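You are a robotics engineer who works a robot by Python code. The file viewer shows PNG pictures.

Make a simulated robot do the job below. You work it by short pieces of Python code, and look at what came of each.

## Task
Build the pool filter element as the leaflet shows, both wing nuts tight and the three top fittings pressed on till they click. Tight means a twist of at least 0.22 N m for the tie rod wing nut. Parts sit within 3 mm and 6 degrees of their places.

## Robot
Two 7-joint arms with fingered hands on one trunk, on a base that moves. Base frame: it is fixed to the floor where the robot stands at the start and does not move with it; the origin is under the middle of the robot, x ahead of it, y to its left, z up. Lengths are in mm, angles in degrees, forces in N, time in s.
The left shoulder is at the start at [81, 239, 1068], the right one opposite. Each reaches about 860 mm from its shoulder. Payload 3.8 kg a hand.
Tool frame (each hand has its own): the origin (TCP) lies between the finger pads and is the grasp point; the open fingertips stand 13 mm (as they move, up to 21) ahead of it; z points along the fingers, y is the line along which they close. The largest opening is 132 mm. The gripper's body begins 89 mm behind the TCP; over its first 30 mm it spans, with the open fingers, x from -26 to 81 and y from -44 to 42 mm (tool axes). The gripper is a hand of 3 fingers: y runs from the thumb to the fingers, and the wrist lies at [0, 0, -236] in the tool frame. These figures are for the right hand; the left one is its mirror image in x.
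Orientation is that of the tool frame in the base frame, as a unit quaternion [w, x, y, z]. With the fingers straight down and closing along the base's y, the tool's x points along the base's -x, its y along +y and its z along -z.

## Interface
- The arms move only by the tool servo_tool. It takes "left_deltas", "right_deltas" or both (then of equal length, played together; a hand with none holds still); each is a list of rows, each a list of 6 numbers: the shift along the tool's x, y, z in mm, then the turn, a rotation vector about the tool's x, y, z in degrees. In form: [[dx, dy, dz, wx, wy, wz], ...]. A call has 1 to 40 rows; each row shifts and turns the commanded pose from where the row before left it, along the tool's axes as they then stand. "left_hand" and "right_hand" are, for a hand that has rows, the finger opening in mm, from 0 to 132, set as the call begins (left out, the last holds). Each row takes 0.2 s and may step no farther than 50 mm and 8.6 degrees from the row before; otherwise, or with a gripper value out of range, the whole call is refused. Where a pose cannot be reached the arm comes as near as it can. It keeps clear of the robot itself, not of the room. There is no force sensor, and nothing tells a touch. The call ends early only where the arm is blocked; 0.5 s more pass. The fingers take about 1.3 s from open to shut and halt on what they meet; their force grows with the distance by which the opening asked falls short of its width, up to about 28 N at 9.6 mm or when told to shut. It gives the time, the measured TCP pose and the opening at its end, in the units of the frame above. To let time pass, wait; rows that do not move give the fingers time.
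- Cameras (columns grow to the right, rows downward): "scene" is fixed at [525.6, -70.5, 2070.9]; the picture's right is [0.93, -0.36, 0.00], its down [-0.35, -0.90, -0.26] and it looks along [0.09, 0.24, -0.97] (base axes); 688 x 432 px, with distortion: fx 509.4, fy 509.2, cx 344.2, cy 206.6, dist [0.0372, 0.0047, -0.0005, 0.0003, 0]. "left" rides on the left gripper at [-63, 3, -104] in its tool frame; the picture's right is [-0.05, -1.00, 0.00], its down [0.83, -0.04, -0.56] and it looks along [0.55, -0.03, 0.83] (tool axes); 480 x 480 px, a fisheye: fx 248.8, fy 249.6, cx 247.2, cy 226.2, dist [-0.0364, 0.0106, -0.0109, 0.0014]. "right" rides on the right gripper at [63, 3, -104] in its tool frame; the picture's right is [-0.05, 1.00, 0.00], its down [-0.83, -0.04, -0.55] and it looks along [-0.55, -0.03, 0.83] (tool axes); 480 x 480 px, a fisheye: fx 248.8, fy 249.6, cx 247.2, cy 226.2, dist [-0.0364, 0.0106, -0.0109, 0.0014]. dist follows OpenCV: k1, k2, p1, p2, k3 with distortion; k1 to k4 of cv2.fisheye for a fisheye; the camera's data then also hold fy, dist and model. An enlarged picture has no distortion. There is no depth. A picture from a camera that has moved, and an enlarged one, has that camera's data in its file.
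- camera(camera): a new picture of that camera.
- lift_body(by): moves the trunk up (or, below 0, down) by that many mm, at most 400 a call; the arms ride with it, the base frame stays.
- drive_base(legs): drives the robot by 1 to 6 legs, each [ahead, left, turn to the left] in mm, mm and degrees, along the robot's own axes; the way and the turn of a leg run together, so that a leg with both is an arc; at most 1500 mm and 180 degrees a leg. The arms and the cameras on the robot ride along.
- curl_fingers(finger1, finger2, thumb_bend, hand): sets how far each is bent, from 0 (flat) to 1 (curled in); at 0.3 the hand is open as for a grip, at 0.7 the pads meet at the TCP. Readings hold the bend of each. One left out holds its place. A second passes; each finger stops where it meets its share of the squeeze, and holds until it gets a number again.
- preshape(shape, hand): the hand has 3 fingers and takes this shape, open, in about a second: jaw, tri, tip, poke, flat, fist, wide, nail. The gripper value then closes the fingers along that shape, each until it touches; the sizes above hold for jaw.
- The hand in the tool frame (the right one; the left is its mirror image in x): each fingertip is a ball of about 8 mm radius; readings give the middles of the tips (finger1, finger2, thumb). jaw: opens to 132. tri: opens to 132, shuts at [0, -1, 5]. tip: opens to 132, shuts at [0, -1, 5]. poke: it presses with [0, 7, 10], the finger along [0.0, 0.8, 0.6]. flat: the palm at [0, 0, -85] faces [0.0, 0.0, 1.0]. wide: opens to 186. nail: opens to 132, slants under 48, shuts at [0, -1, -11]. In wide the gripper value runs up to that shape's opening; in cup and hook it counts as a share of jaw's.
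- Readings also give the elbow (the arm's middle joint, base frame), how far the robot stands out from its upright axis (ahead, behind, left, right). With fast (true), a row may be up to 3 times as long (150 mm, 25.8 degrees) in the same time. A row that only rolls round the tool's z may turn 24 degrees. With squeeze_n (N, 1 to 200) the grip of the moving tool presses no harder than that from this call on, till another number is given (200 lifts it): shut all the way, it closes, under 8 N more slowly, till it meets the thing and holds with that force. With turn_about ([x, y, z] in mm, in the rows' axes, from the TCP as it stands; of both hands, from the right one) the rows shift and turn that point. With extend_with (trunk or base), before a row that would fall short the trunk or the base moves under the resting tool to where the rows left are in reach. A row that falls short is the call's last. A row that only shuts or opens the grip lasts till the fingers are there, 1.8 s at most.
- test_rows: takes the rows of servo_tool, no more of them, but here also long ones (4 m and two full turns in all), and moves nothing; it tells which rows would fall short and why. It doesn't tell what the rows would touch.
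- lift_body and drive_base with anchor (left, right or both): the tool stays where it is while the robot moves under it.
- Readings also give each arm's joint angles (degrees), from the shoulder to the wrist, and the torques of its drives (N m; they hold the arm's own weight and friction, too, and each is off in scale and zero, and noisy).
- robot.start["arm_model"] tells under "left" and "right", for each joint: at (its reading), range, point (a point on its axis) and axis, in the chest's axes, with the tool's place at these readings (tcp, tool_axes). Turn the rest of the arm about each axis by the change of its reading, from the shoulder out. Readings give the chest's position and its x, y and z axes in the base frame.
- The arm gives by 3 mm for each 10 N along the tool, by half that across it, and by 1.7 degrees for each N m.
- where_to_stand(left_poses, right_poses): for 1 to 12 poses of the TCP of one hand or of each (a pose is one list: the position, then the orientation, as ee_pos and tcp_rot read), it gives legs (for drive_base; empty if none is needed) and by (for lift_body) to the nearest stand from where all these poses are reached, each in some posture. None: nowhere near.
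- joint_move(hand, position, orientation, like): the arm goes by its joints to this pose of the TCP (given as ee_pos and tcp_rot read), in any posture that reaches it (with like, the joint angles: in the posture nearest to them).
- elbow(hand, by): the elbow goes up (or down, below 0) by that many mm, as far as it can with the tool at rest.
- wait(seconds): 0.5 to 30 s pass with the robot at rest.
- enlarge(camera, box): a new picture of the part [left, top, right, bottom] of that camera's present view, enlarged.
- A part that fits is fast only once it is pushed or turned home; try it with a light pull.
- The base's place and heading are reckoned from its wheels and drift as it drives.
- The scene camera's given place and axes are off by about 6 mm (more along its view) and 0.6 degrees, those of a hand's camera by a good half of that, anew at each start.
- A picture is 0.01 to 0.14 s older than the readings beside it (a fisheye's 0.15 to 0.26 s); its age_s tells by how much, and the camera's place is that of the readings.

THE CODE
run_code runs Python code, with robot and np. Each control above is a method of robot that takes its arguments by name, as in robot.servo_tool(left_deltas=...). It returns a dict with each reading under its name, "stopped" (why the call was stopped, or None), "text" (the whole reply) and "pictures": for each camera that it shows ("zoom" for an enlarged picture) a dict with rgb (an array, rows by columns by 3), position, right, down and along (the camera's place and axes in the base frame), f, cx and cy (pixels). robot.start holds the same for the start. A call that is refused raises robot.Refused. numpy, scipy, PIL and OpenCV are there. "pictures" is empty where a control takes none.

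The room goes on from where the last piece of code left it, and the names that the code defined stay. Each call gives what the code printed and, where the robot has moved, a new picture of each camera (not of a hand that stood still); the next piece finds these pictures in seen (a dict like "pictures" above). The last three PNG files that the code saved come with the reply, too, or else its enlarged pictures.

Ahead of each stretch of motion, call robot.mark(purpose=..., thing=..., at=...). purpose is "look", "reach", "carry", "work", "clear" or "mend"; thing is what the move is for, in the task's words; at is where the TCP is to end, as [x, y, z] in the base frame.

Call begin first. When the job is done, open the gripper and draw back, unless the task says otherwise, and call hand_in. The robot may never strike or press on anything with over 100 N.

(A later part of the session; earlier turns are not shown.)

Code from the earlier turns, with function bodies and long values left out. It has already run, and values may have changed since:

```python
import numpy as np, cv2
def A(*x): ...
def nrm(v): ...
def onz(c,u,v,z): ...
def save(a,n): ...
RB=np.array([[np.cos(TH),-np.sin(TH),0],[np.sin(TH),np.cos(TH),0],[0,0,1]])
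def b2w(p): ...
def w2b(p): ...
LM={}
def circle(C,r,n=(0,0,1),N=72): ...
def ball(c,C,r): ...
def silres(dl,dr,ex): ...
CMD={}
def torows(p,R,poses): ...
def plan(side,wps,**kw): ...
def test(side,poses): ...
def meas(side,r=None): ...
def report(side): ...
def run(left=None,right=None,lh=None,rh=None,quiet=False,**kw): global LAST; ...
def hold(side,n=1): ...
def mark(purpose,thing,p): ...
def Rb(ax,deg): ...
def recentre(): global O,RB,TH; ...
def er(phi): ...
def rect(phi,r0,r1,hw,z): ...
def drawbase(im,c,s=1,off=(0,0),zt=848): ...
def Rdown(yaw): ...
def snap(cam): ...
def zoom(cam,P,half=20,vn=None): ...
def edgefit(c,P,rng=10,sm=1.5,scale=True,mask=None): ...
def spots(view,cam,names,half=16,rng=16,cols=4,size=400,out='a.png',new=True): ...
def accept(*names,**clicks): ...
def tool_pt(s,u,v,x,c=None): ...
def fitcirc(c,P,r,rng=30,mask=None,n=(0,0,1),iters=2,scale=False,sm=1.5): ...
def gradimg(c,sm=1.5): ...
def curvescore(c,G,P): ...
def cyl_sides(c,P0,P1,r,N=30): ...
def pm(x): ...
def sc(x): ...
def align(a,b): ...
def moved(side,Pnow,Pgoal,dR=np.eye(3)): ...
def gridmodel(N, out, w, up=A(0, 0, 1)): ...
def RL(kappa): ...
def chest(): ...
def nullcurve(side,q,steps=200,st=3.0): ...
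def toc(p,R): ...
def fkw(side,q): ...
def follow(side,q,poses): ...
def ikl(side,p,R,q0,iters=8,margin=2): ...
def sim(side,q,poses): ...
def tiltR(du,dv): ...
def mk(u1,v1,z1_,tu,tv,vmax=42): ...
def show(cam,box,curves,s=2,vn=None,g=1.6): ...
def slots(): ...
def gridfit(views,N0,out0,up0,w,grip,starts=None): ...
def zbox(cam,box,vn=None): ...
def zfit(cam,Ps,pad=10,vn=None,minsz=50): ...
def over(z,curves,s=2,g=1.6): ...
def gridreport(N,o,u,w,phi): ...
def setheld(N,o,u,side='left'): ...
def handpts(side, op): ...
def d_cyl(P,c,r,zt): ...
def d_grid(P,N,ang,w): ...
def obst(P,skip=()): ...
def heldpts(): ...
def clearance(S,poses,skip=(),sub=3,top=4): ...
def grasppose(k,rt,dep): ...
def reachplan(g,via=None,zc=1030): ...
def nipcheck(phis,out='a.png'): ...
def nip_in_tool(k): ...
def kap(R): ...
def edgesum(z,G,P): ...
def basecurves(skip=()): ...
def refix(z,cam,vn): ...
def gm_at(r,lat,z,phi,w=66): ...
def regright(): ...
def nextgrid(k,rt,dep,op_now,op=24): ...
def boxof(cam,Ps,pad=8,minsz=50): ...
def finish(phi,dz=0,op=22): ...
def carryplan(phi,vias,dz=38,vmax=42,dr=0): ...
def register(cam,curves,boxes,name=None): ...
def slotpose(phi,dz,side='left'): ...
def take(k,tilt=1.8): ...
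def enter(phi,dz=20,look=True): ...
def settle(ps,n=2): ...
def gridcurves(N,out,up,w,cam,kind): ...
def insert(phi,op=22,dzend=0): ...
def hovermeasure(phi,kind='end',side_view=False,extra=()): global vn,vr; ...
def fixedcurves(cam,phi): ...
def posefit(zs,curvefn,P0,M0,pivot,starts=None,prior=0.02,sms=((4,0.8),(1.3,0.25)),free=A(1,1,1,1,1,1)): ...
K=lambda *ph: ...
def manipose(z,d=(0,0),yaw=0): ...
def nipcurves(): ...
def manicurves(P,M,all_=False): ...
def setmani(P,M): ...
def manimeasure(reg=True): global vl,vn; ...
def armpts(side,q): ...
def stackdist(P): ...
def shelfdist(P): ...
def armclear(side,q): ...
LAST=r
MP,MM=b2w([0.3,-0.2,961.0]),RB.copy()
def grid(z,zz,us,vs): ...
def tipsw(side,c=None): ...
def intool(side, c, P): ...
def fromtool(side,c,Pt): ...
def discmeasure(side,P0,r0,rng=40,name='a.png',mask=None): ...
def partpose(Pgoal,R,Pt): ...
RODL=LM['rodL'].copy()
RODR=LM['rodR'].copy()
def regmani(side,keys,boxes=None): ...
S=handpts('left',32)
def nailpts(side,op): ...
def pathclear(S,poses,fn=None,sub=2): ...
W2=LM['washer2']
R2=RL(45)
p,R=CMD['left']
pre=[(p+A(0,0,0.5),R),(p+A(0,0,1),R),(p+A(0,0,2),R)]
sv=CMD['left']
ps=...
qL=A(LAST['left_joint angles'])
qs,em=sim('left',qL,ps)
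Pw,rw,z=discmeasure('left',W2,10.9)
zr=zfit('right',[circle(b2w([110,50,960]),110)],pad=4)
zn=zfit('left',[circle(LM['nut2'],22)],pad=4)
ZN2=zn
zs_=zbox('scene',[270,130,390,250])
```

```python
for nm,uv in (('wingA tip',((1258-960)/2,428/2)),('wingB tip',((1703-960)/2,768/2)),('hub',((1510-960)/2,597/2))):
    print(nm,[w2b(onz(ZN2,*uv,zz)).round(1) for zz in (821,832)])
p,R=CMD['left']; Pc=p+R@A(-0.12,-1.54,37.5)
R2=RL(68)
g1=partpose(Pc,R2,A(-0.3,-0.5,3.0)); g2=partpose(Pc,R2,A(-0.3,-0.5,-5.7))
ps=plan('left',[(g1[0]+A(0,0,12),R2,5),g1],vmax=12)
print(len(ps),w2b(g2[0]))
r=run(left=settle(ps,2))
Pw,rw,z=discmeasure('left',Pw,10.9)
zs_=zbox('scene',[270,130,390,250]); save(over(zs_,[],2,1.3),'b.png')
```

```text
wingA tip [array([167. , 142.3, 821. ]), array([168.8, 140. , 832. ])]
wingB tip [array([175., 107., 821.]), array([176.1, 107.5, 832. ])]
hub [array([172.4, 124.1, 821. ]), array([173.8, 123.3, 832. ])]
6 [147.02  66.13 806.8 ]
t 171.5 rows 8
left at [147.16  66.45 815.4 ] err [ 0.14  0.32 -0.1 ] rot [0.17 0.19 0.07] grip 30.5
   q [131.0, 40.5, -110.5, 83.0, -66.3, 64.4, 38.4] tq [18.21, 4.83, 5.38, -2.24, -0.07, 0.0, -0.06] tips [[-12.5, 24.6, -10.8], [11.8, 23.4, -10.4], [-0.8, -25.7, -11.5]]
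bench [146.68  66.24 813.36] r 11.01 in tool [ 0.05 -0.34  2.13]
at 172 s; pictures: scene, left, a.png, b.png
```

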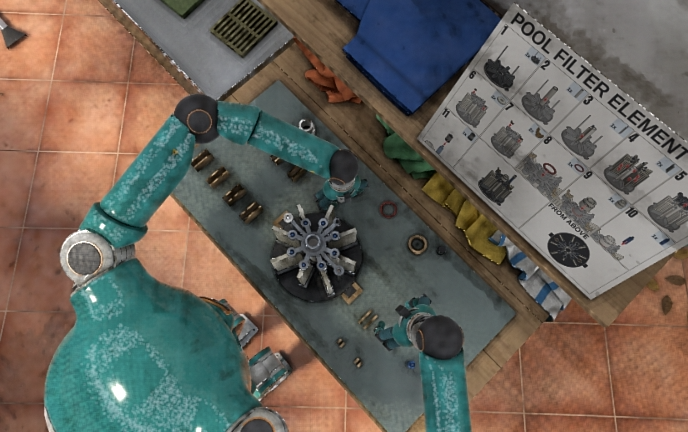

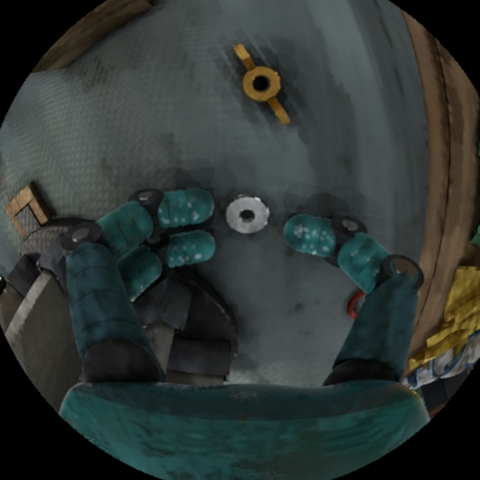

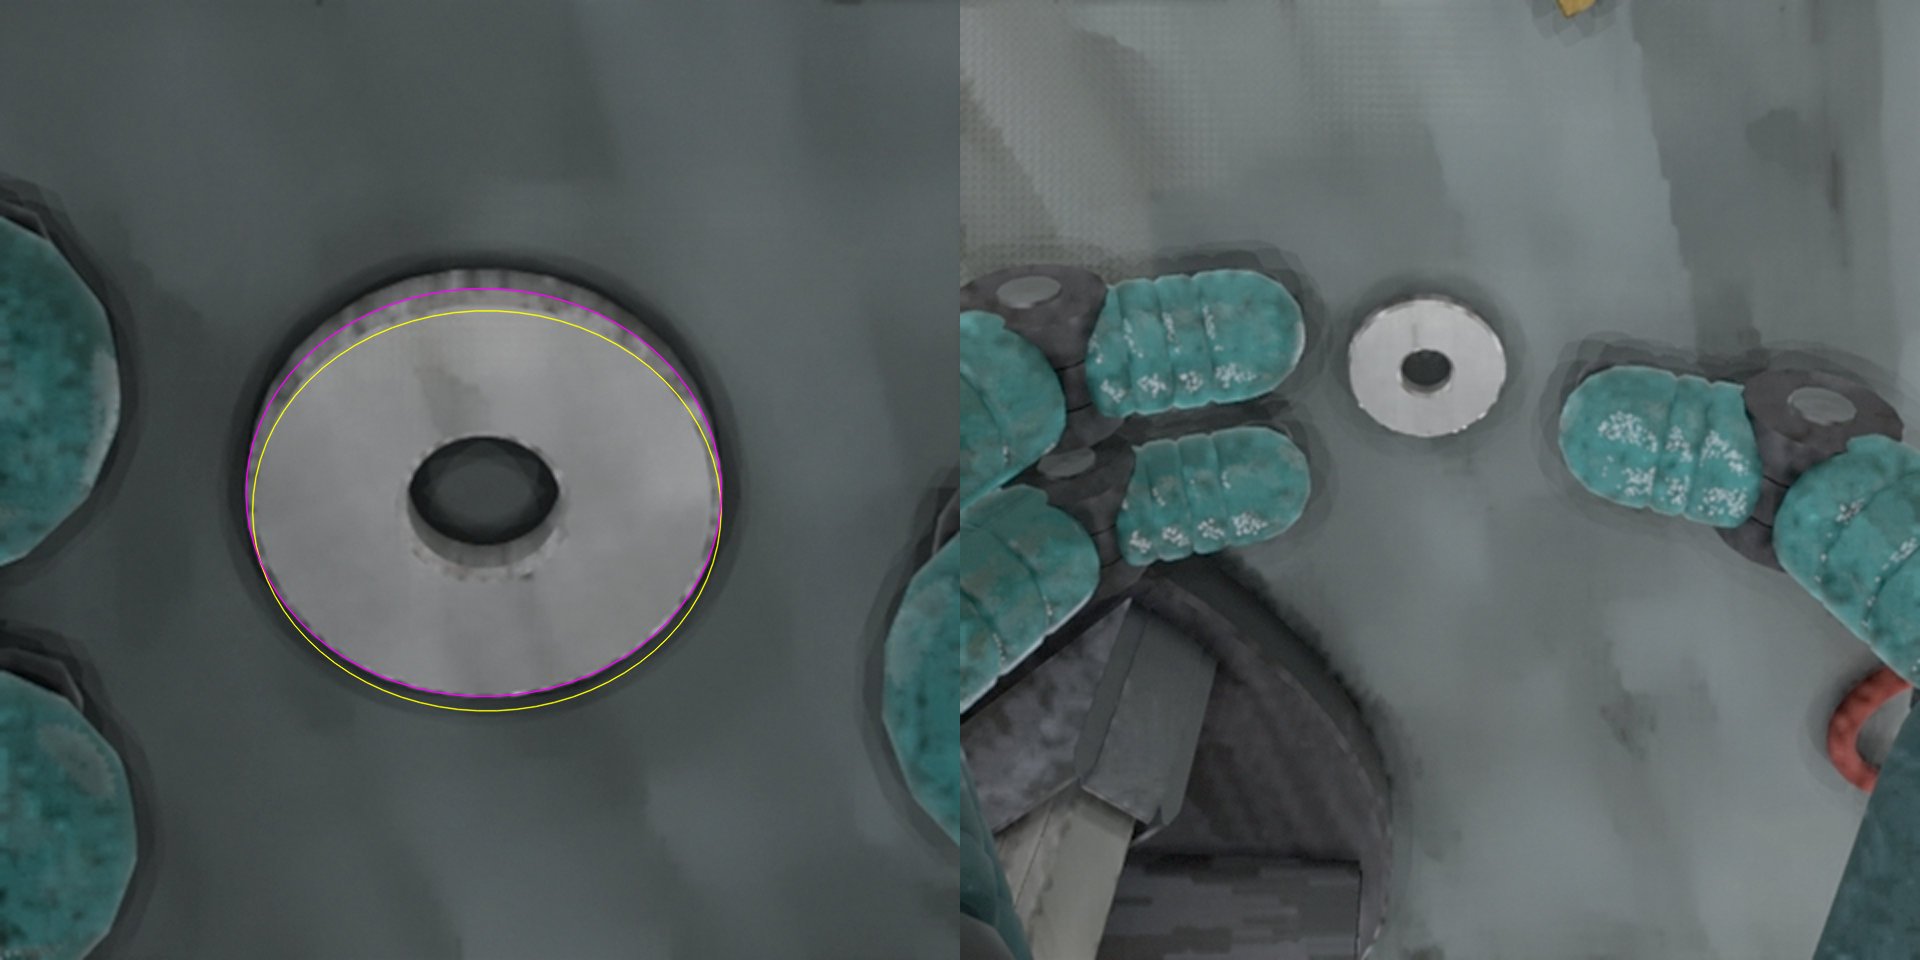

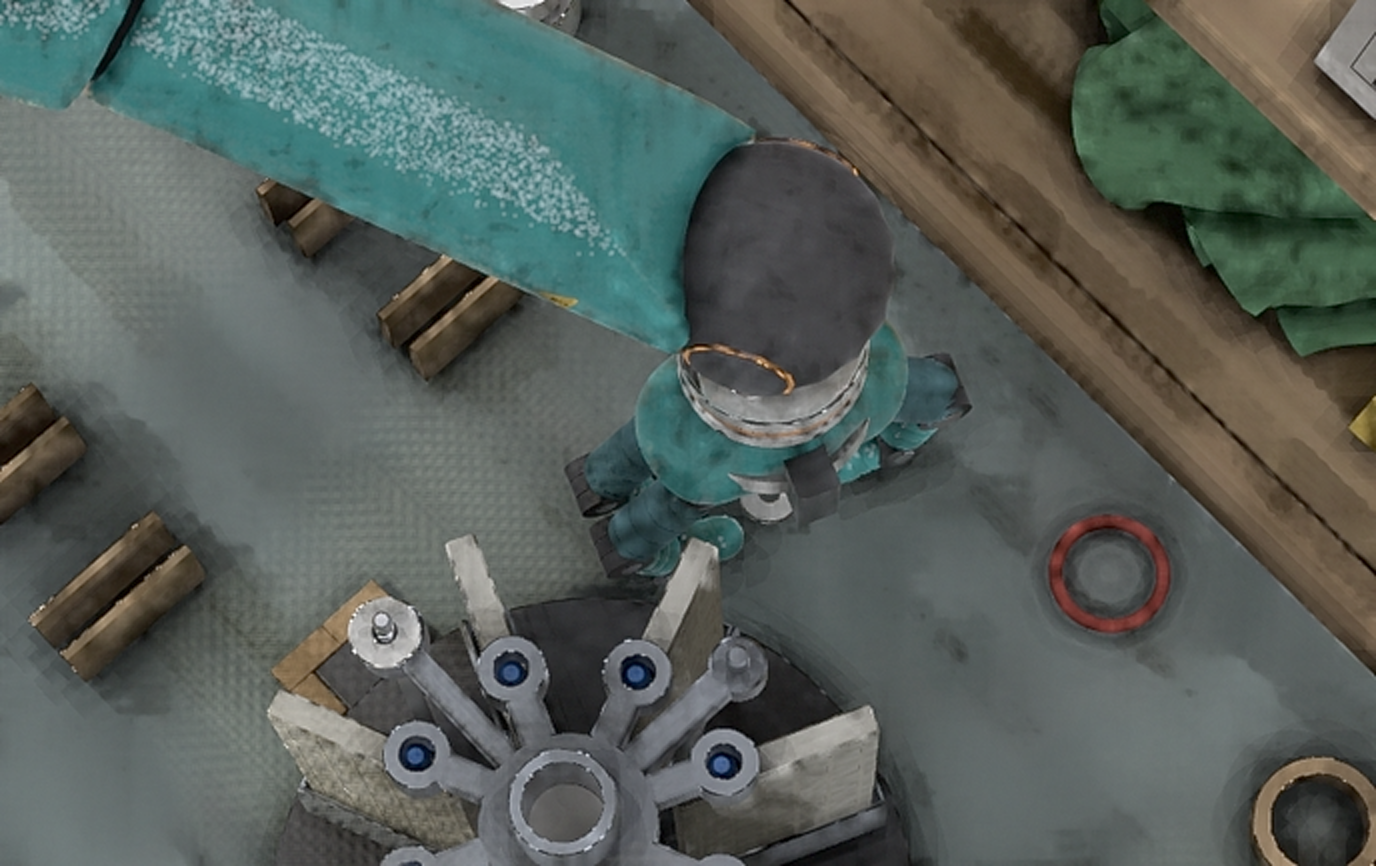

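```python
ZN2b=zfit('left',[circle(LM['nut2'],22)],pad=4)
p,R=CMD['left']
g=(p+A(0,0,-8.0)+R@A(0.4,0,0),R)
r=run(left=plan('left',[g],vmax=4))
r=run(left=hold('left',5),lh=0,squeeze_n=5)
Pw,rw,z=discmeasure('left',Pw,10.9)
```

```text
t 172.8 rows 4
left at [146.44  65.99 808.9 ] err [-0.44  0.23  1.4 ] rot [ 0.11  0.04 -0.01] grip 30.8
   q [130.4, 40.3, -110.7, 82.9, -66.7, 63.8, 38.6] tq [16.35, 3.74, 4.83, -2.29, -0.03, -0.05, -0.02] tips [[-12.5, 24.6, -10.8], [11.8, 23.4, -10.4], [-0.8, -25.7, -11.5]]
t 174.3 rows 5
left at [145.45  65.96 809.3 ] err [-1.42  0.2   1.8 ] rot [ 0.06  0.15 -0.01] grip 10.0
   q [130.4, 40.3, -110.6, 83.1, -66.7, 63.9, 38.6] tq [16.1, 4.54, 4.49, -2.4, -0.27, -0.25, -0.03] tips [[-11.3, 12.7, -10.9], [12.3, 6.9, -10.1], [-0.9, -19.4, -12.0]]
bench [147.36  64.94 813.36] r 11.04 in tool [-0.67 -2.57 -3.33]
at 174 s; pictures: scene, left, a.png
```

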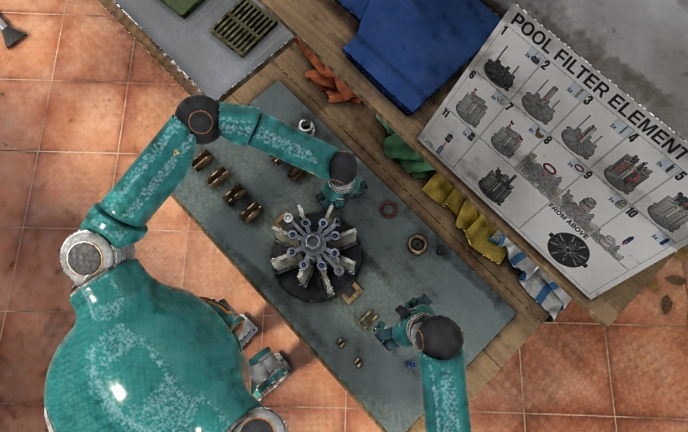

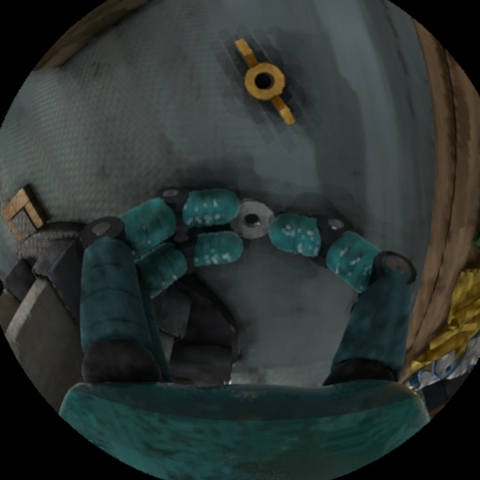

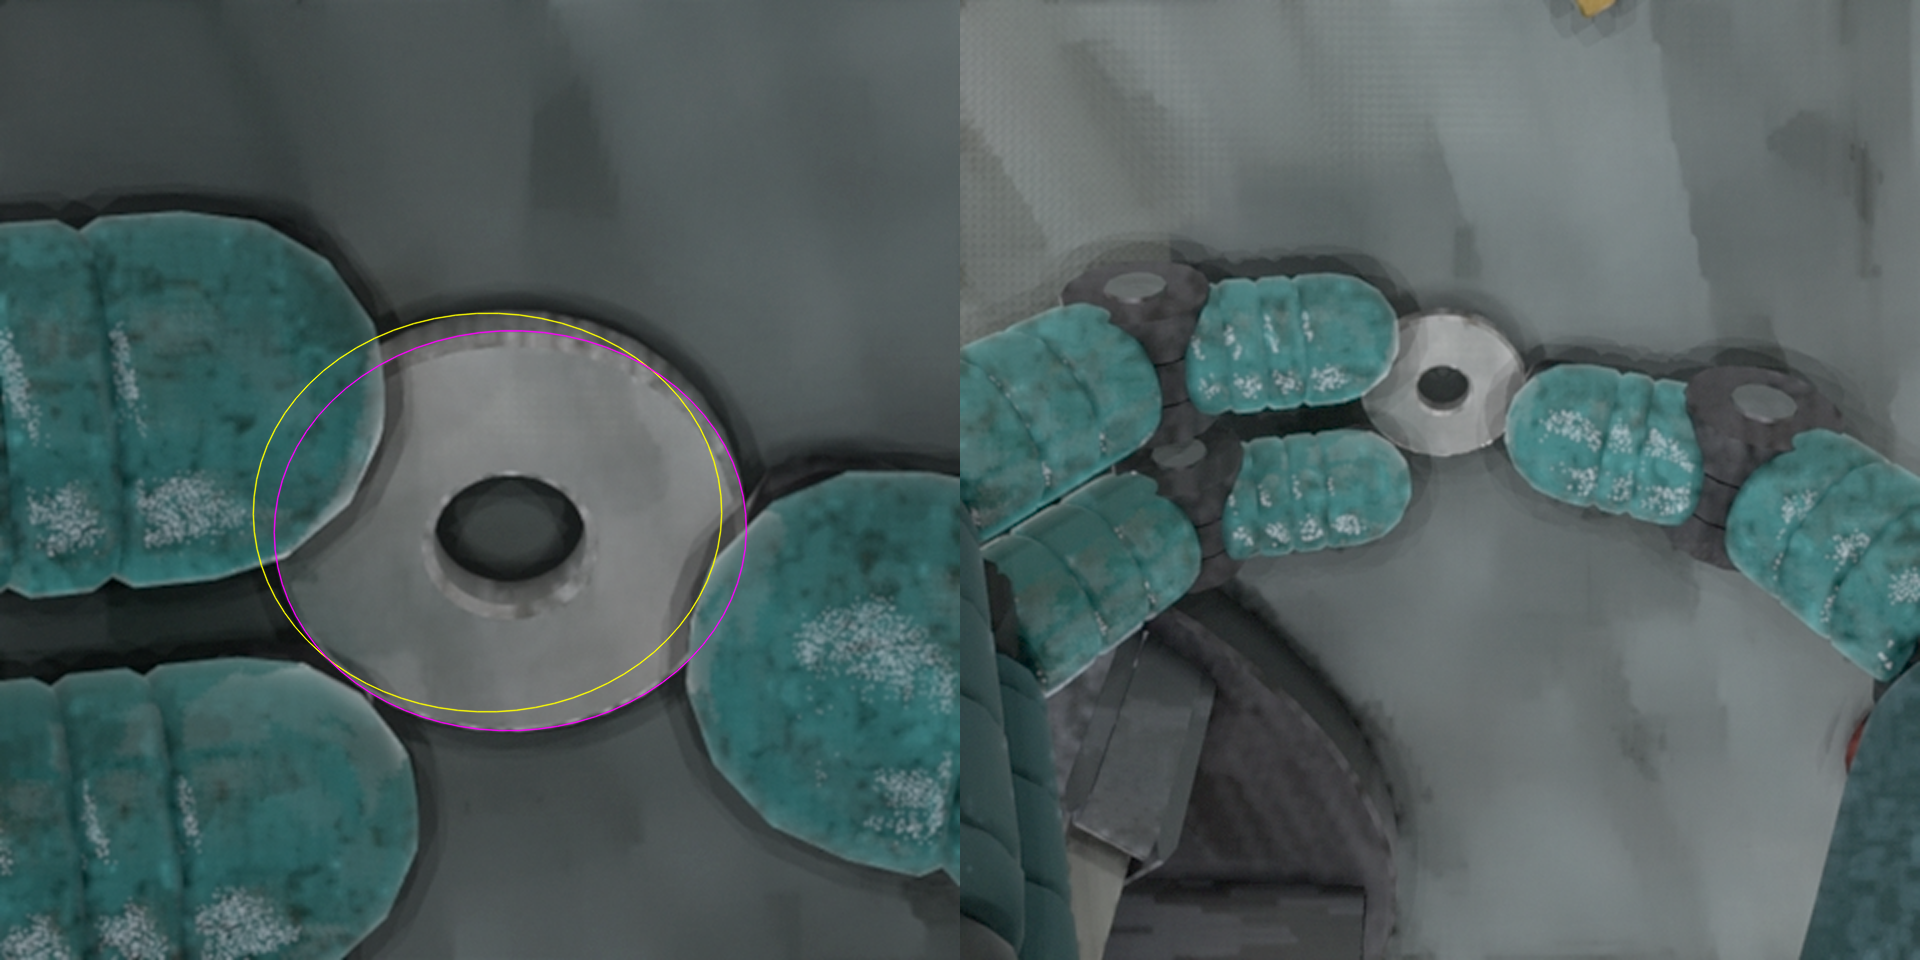

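```python
Pw,rw,z=discmeasure('left',Pw,10.9)
```

```text
bench [147.35  64.92 813.36] r 11.02 in tool [-0.65 -2.57 -3.33]
at 174 s; pictures: a.png
```

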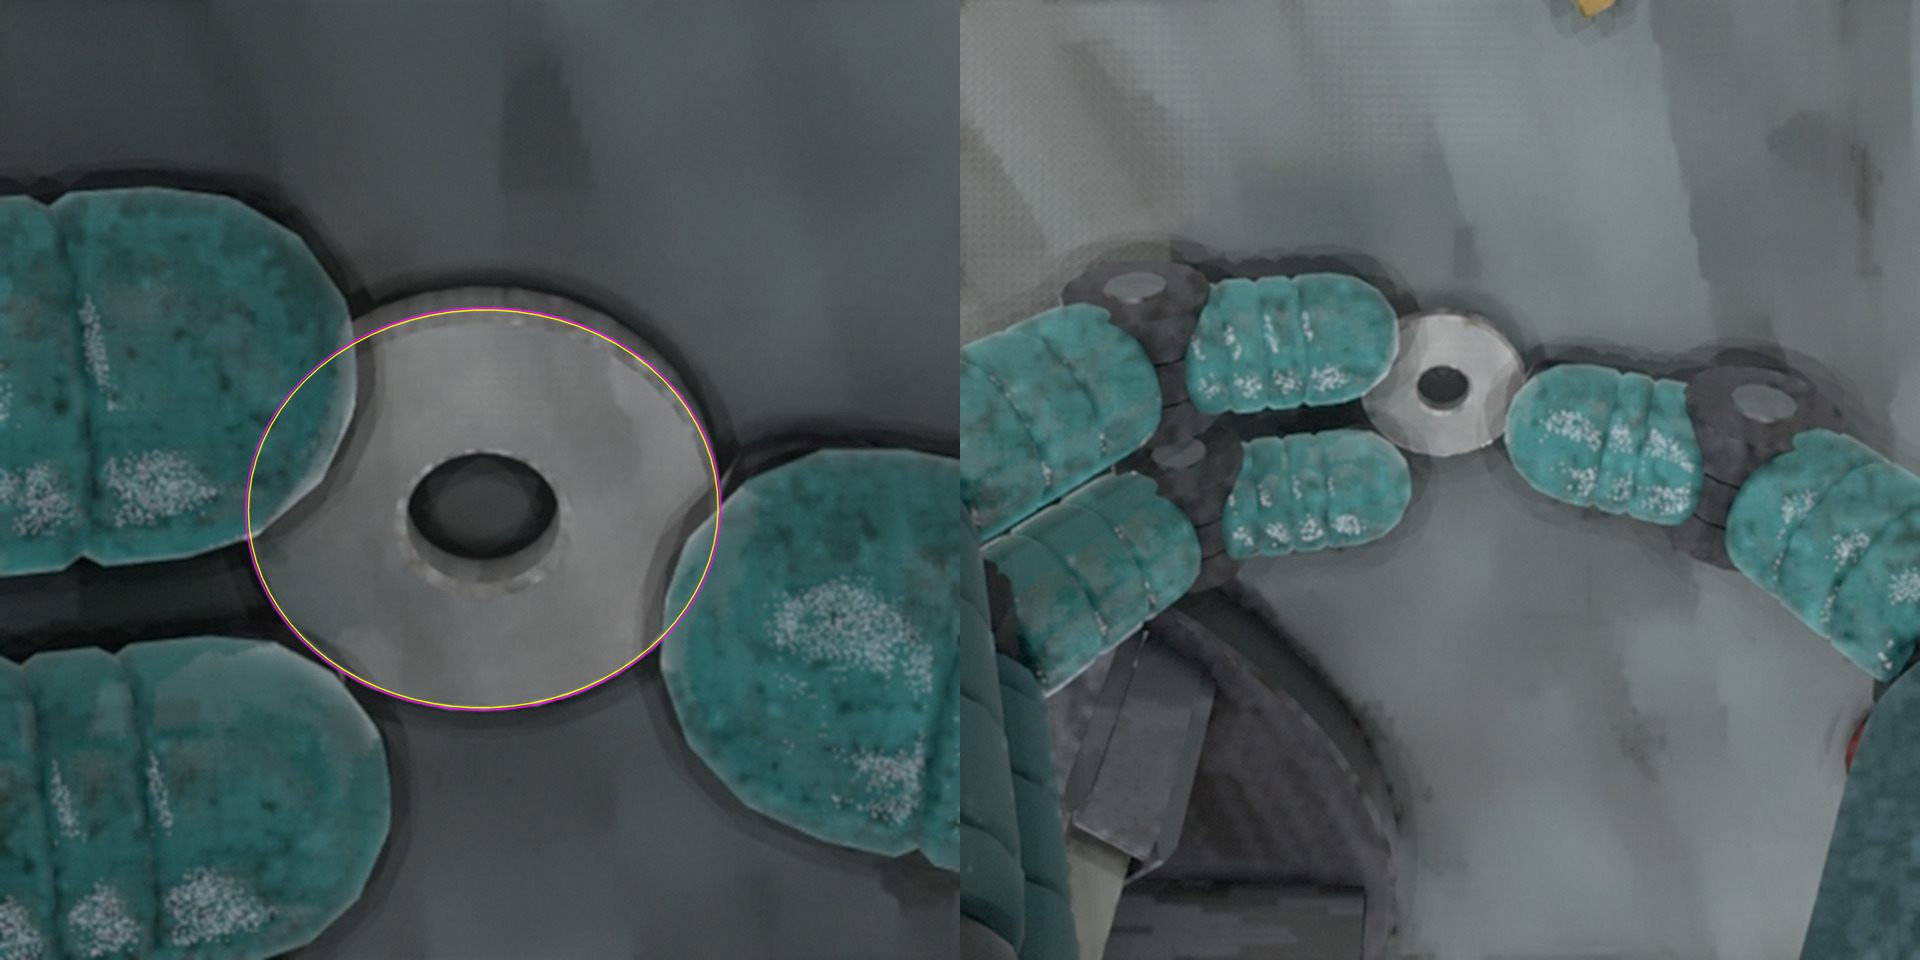

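```python
r=run(left=hold('left',2))
Pw,rw,z=discmeasure('left',Pw,10.9)
```

```text
t 174.8 rows 2
left at [146.2  66.2 809. ] err [-0.68  0.44  1.5 ] rot [ 0.11  0.04 -0.01] grip 9.5
   q [130.4, 40.3, -110.6, 83.0, -66.8, 63.8, 38.7] tq [16.18, 3.46, 4.03, -1.88, -0.12, 0.07, 0.02] tips [[-12.1, 13.5, -9.3], [12.4, 7.6, -10.8], [0.3, -16.6, -11.7]]
bench [148.29  68.78 813.36] r 10.94 in tool [-2.89 -1.89 -4.64]
at 175 s; pictures: scene, a.png
```

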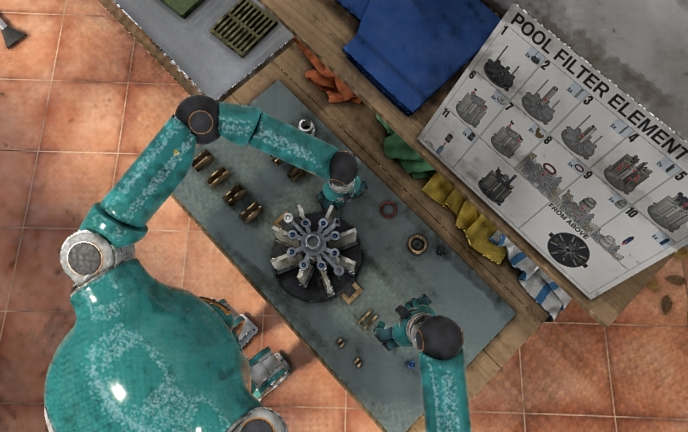

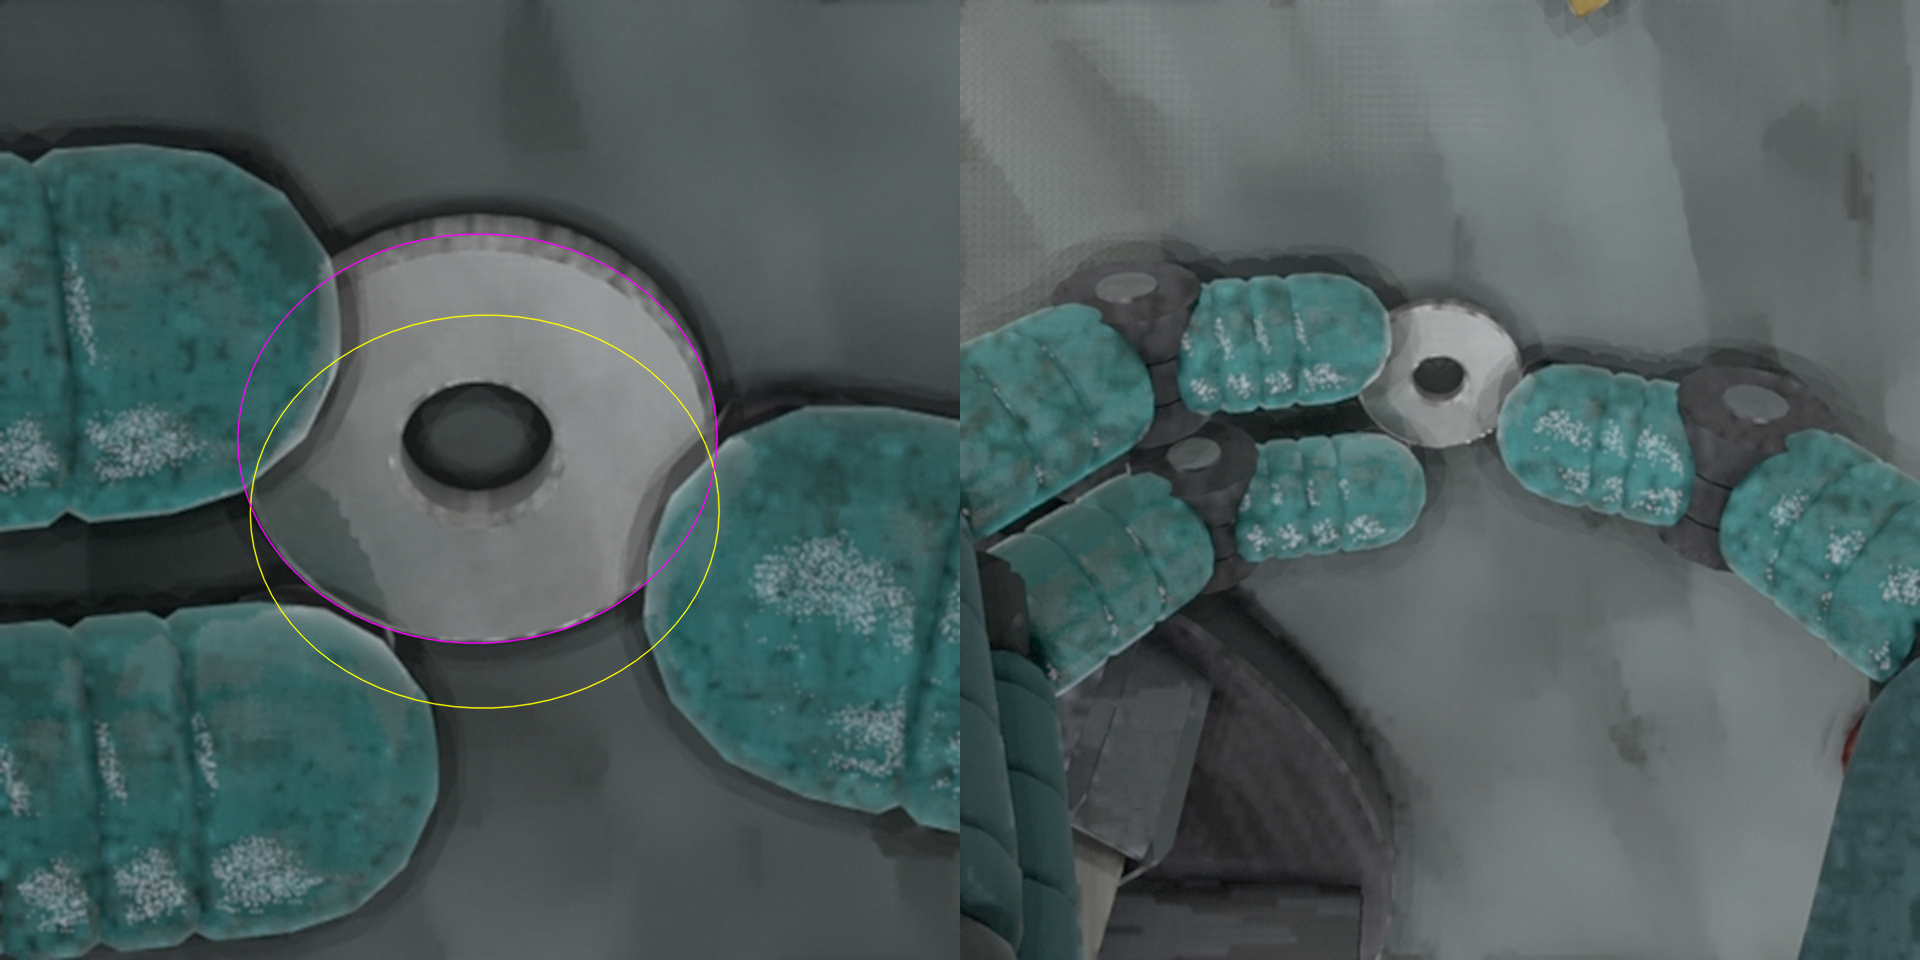

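```python
HW=dict(P=intool('left',z,Pw))
p,R=CMD['left']
mark('carry','washer',RODR+A(0,0,-16))
ps=[(p+A(0,0,d),R) for d in (4,12,20,28,36,44)]
r=run(left=ps)
z3=zbox('left',[190,165,310,285]); save(over(z3,[circle(fromtool('left',z3,HW['P']),10.9)],2,1.6),'a.png')
```

```text
t 176.5 rows 6
left at [146.32  65.71 851.8 ] err [-0.55 -0.05  0.3 ] rot [ 0.11  0.04 -0.01] grip 8.9
   q [133.8, 42.2, -108.7, 83.4, -64.6, 68.1, 37.8] tq [16.91, 3.69, 5.23, -2.82, -0.05, 0.02, -0.02] tips [[-12.1, 13.5, -9.3], [12.4, 7.6, -10.8], [0.3, -16.6, -11.7]]
at 176 s; pictures: scene, left, a.png
```

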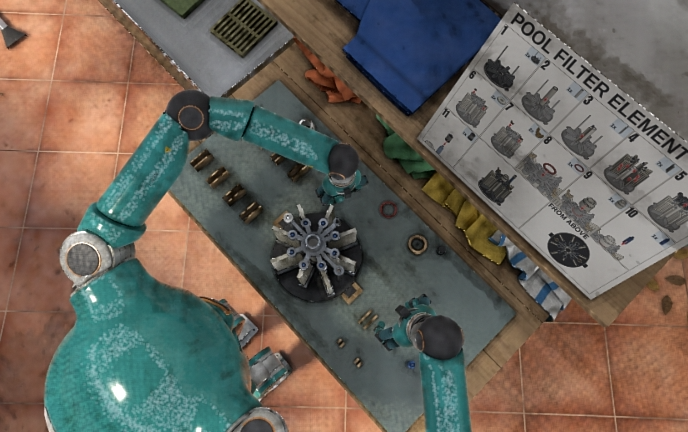

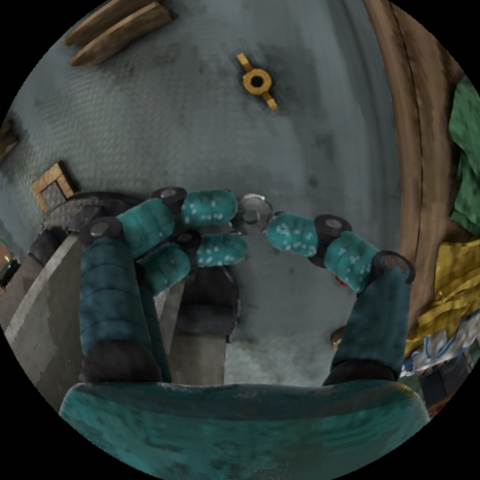

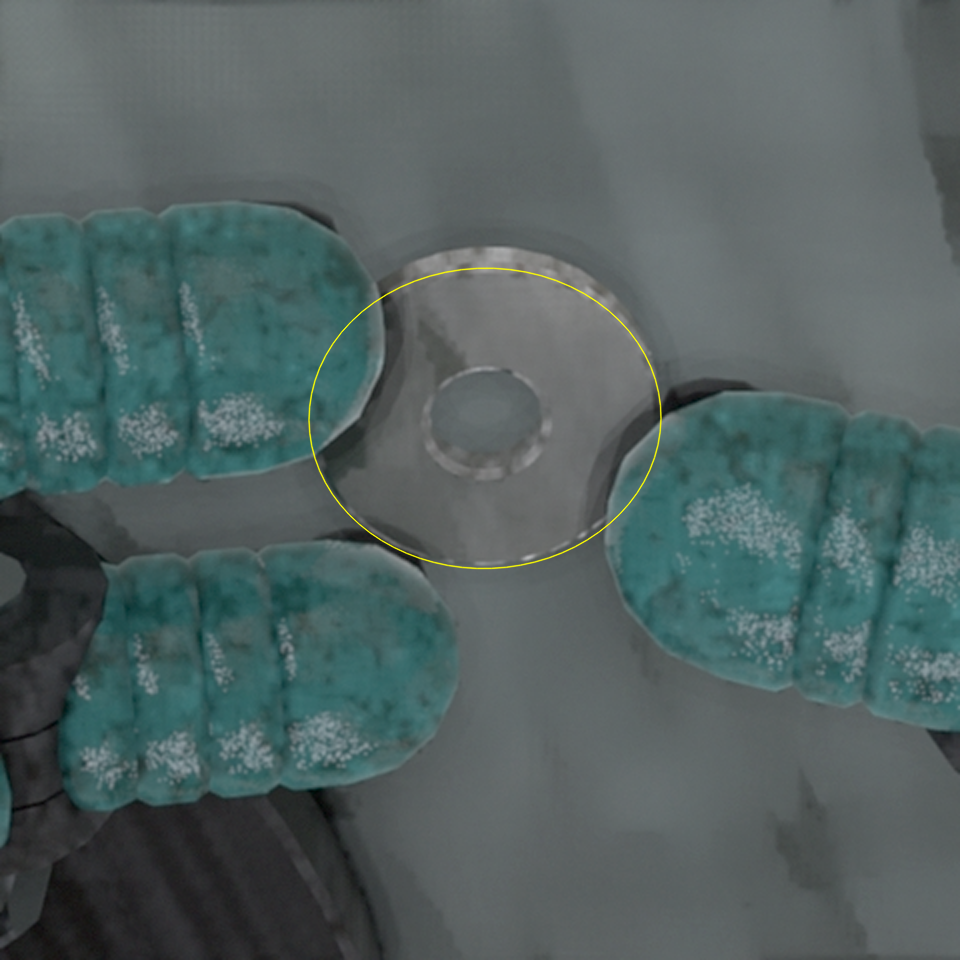

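```python
HW['P']=A(-3.0,-1.9,-4.5)
R1=RL(85)
g=partpose(RODR+A(0,0,30),R1,HW['P'])
ps=plan('left',[(b2w([149,66,985]),RL(68),30),(b2w([110,28,1026]),RL(73),30),g],vmax=26)
qL=A(LAST['left_joint angles']); qs,em=sim('left',qL,ps); print(len(ps),qs[-1].round(),em,armclear('left',qs[-1]))
cl=pathclear(nailpts('left',10),ps); print(cl)
assert min(c[0] for c in cl)>8
r=run(left=settle(ps,2))
def washermeasure(rod,keys,tip=True):
    vn,zs=regmani('left',keys)
    z=zfit('left',[circle(rod,6),circle(CMD['left'][0]+A(0,0,4),15),circle(rod-A(0,0,17),11)],pad=3,vn=vn)
    Pt,rt=fitcirc(z,rod,2.0,rng=14,scale=True,sm=1.2) if tip else (rod,2)
    Pw=fromtool('left',z,HW['P'])
    print('rod tip',w2b(Pt),rt,'washer',w2b(Pw))
    save(np.hstack([over(z,[],2,1.6),over(z,list(manicurves(MP,MM).values())+[circle(Pt,rt),(circle(Pw,10.9),(255,0,255)),(circle(Pw,3.5),(255,0,255))],2,1.6)]),'a.png')
    return Pt,Pw
Pt,Pw=washermeasure(RODR,K(22.5,-22.5,-67.5,-112.5,-157.5)+[('ro',-1),('no',0),('ni',0)])
```

```text
16 [ 158.   30. -100.   87.  -47.   77.   74.] 0.0017154839689548125 (np.float64(208.0), np.float64(64.0), np.float64(197.0))
[(10, 147), (10, 130), (11, 111), (16, 91), (25, 74), (38, 65), (45, 69), (42, 81), (37, 97), (36, 114), (36, 131), (28, 148), (27, 165), (27, 182), (26, 194), (26, 200)]
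t 180.1 rows 18
left at [  -3.9  -81.9 1017.4] err [-1.68  0.84 -1.42] rot [ 0.04  0.16 -0.02] grip 9.2
   q [155.5, 30.5, -97.3, 88.1, -49.0, 78.8, 75.9] tq [13.77, 6.59, 4.79, -3.87, -0.02, -0.02, -0.06] tips [[-12.1, 13.5, -9.3], [12.4, 7.6, -10.8], [0.3, -16.6, -11.7]]
vn [ 0.09 -0.39 -0.88  0.03 -0.01  0.  ] shift [0.12 0.81 0.51] -34.62123891886762 -25.677602929642017
rod tip [  0.22 -79.86 993.32] 1.957169982038429 washer [  -2.93  -78.9  1022.18]
at 180 s; pictures: scene, left, a.png
```

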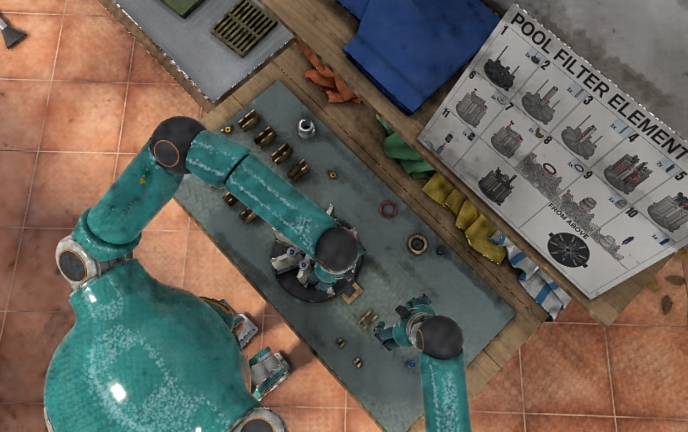

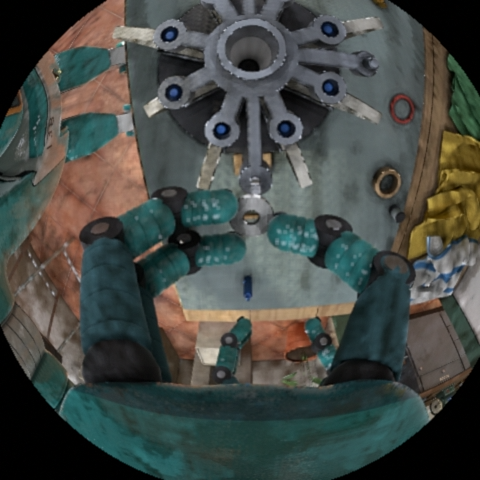

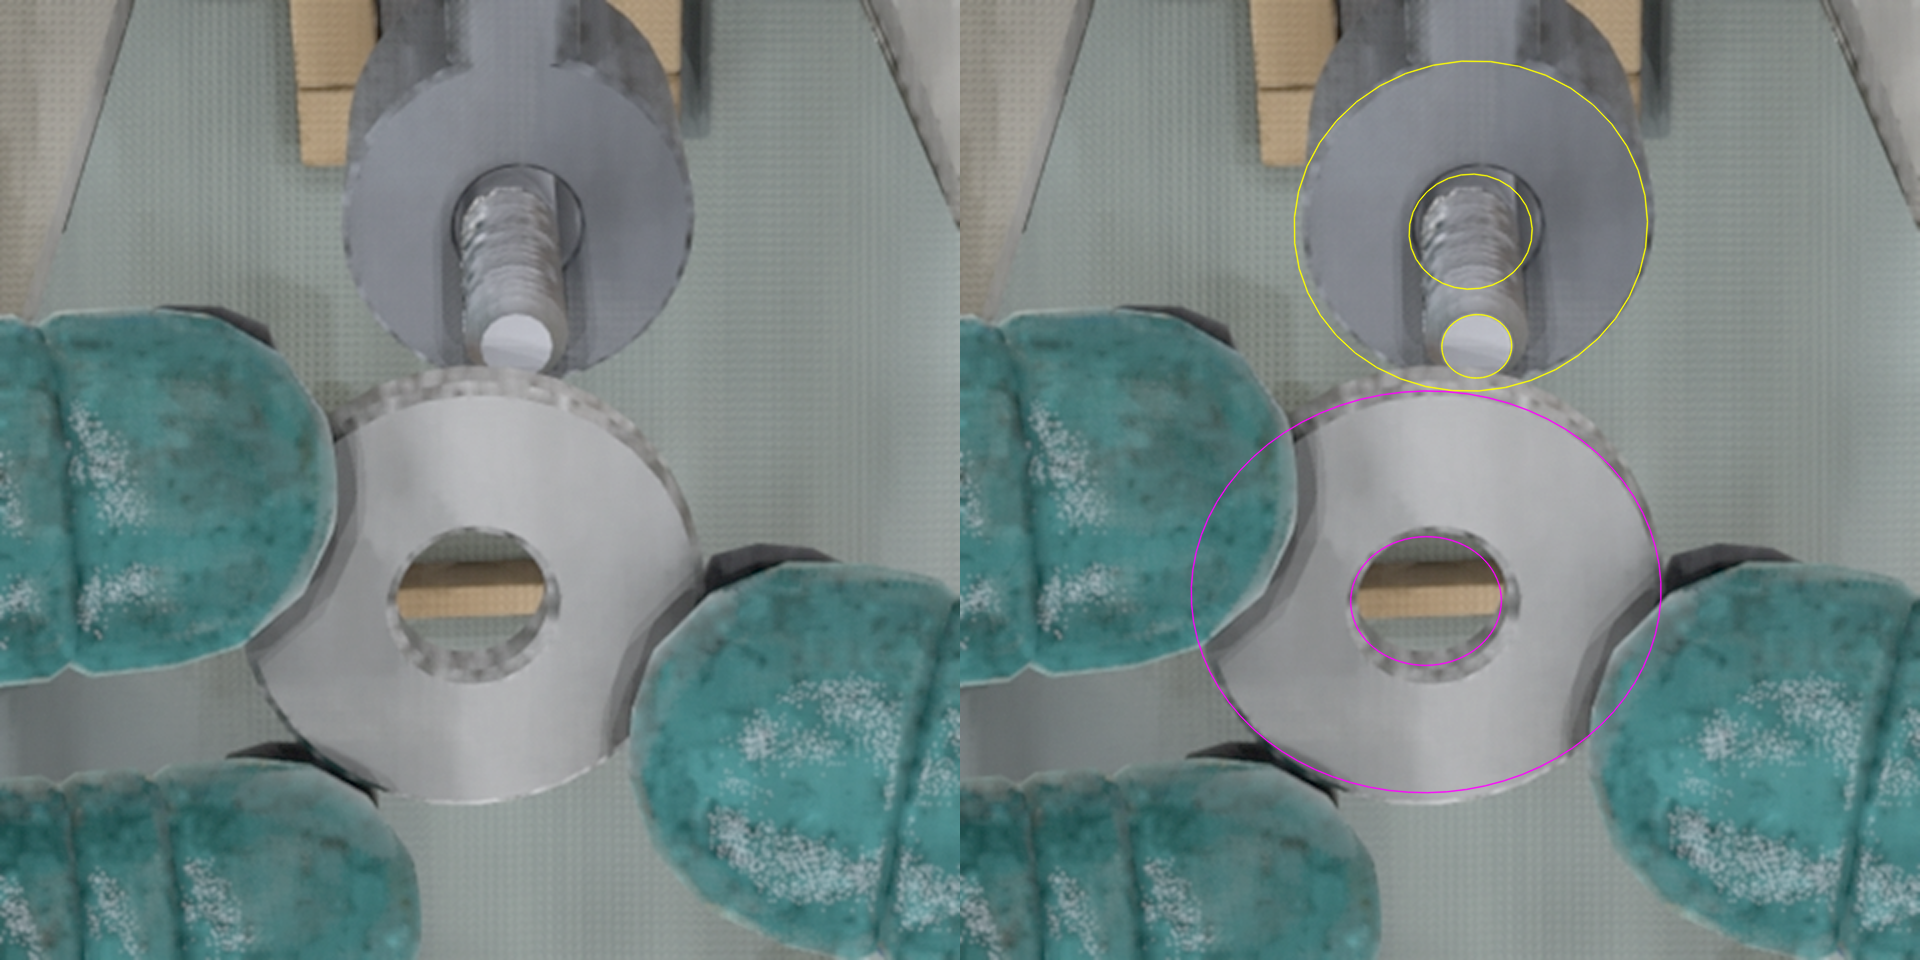

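```python
VNR,zsr=regmani('right',K(-67.5,-112.5,-22.5,-157.5)+[('ro',-1),('no',0),('ni',0)])
zr=zfit('right',[circle(RODR-A(0,0,17),12),circle(Pw,22)],pad=3,vn=VNR)
vn,zs=regmani('left',K(22.5,-22.5,-67.5,-112.5,-157.5)+[('ro',-1),('no',0),('ni',0)])
zl=zfit('left',[circle(Pw,15)],pad=3,vn=vn)
def washcurves(P,M):
    n=M[:,2]; return {'t':circle(P+n*0.35,10.4,n),'h':circle(P+n*0.35,4.0,n),'b':circle(P-n*1.8,10.9,n),'m':circle(P,10.9,n)}
P,M=posefit([(zl,['t','h','b']),(zr,['t','b'])],washcurves,Pw,RB.copy(),Pw,starts=[np.zeros(6),A(5,0,0,0,0,0),A(-5,0,0,0,0,0),A(0,0,0,8,0,0),A(0,0,0,-8,0,0)],free=A(1,1,1,1,1,0))
print(w2b(P),RB.T@M[:,2])
save(np.hstack([over(zl,list(washcurves(P,M).values()),2,1.6),over(zr,list(washcurves(P,M).values())+[circle(Pt,2)],2,1.6)]),'a.png')
```

```text
vn [ 0.74 -0.15  0.22  0.02  0.02  0.  ] shift [-0.74  0.1  -0.24] -114.72431311378996 -83.64610389323438
vn [ 0.13 -0.35 -0.79  0.06 -0.02  0.  ] shift [0.15 0.73 0.46] -33.89266839171574 -25.234463863696387
[(-13.61, [0.36, -0.52, -0.79, -6.04, 4.68, 0.0]), (-13.16, [0.33, -0.09, -0.05, -10.03, 1.73, 0.0]), (-12.81, [0.38, -0.65, -0.93, -6.6, 2.91, -0.0])]
[  -2.57  -79.43 1021.39] [0.08 0.11 0.99]
at 180 s; pictures: a.png
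```

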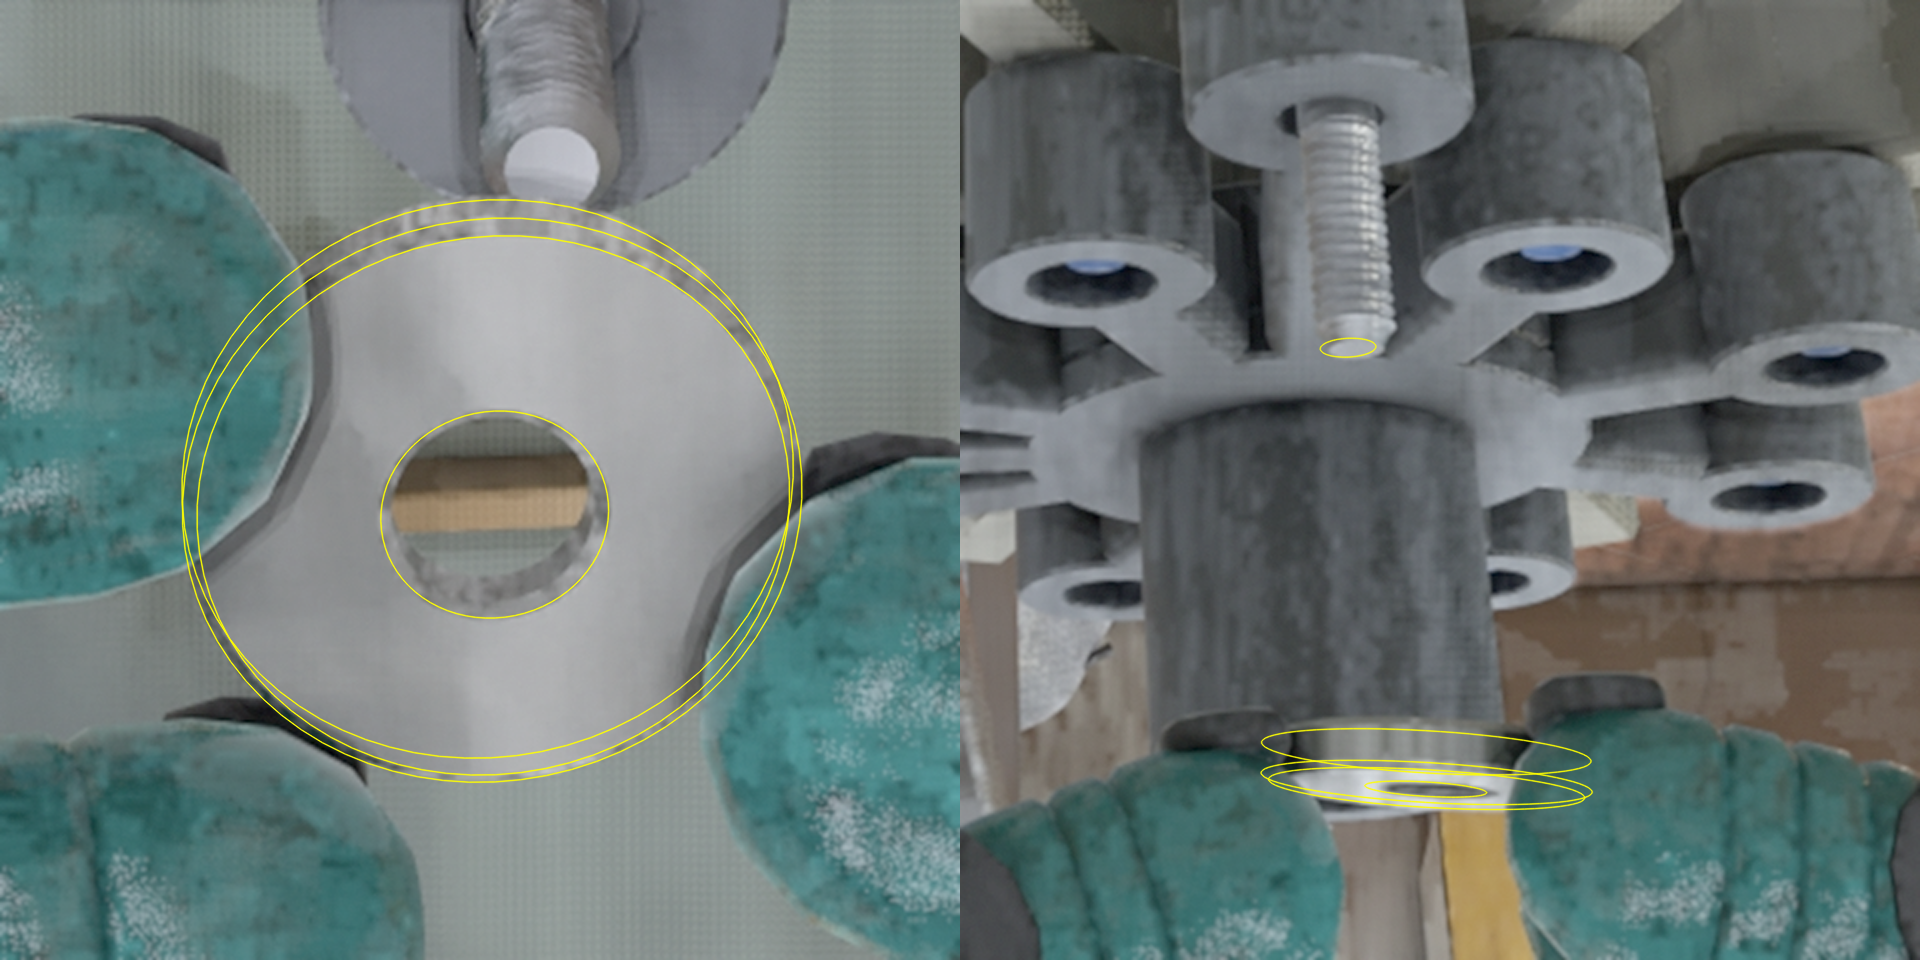

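```python
n=nrm(RB@A(0.06,0.10,1)); dR=align(n,A(0,0,1))
g=moved('left',P,A(Pt[0],Pt[1],997.8),dR)
ps=plan('left',[g],vmax=8,wmax=3)
r=run(left=settle(ps,2))
def washmeas2(P0,M0,keysL,rod):
    vn,zs=regmani('left',keysL)
    zl=zfit('left',[circle(P0,15),circle(rod-A(0,0,17),11)],pad=3,vn=vn)
    snap('right'); zr=zfit('right',[circle(rod-A(0,0,17),12),circle(P0,22)],pad=3,vn=VNR)
    P,M=posefit([(zl,['t','h','b']),(zr,['t','b'])],washcurves,P0,M0,P0,starts=[np.zeros(6),A(3,0,0,0,0,0),A(-3,0,0,0,0,0)],free=A(1,1,1,1,1,0))
    print(w2b(P),RB.T@M[:,2])
    cs=list(washcurves(P,M).values())+[(circle(rod,2),(255,0,255))]
    save(np.vstack([np.hstack([over(zl,[],2,1.6),over(zr,[],2,1.6)]),np.hstack([over(zl,cs,2,1.6),over(zr,cs,2,1.6)])])[::1,::1],'a.png')
    return P,M
P,M=washmeas2(A(Pt[0],Pt[1],997.8),RB.copy(),K(22.5,-22.5,-67.5,-112.5,-157.5)+[('no',0),('ni',0)],Pt)
```

```text
t 181.6 rows 7
left at [ -0.71 -82.56 993.8 ] err [-1.44  0.35 -1.14] rot [ 0.17 -0.24 -0.07] grip 9.2
   q [154.3, 26.2, -96.9, 87.6, -54.9, 81.7, 79.9] tq [13.67, 6.84, 4.69, -3.54, -0.1, 0.05, -0.05] tips [[-12.1, 13.5, -9.3], [12.4, 7.6, -10.8], [0.3, -16.6, -11.7]]
vn [-0.12 -0.5  -0.41  0.05  0.03 -0.05] shift [-0.1   0.64  0.12] -28.769814938760454 -24.223637968345084
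[(-11.34, [0.32, -0.51, 0.84, 0.3, 3.0, -0.0]), (-11.26, [0.53, -0.69, 1.05, -0.64, 1.27, -0.0]), (-8.57, [-2.8, 0.64, 0.24, 2.1, -1.05, 0.0])]
[  0.53 -80.36 998.64] [ 0.05 -0.01  1.  ]
at 182 s; pictures: scene, left, a.png
```

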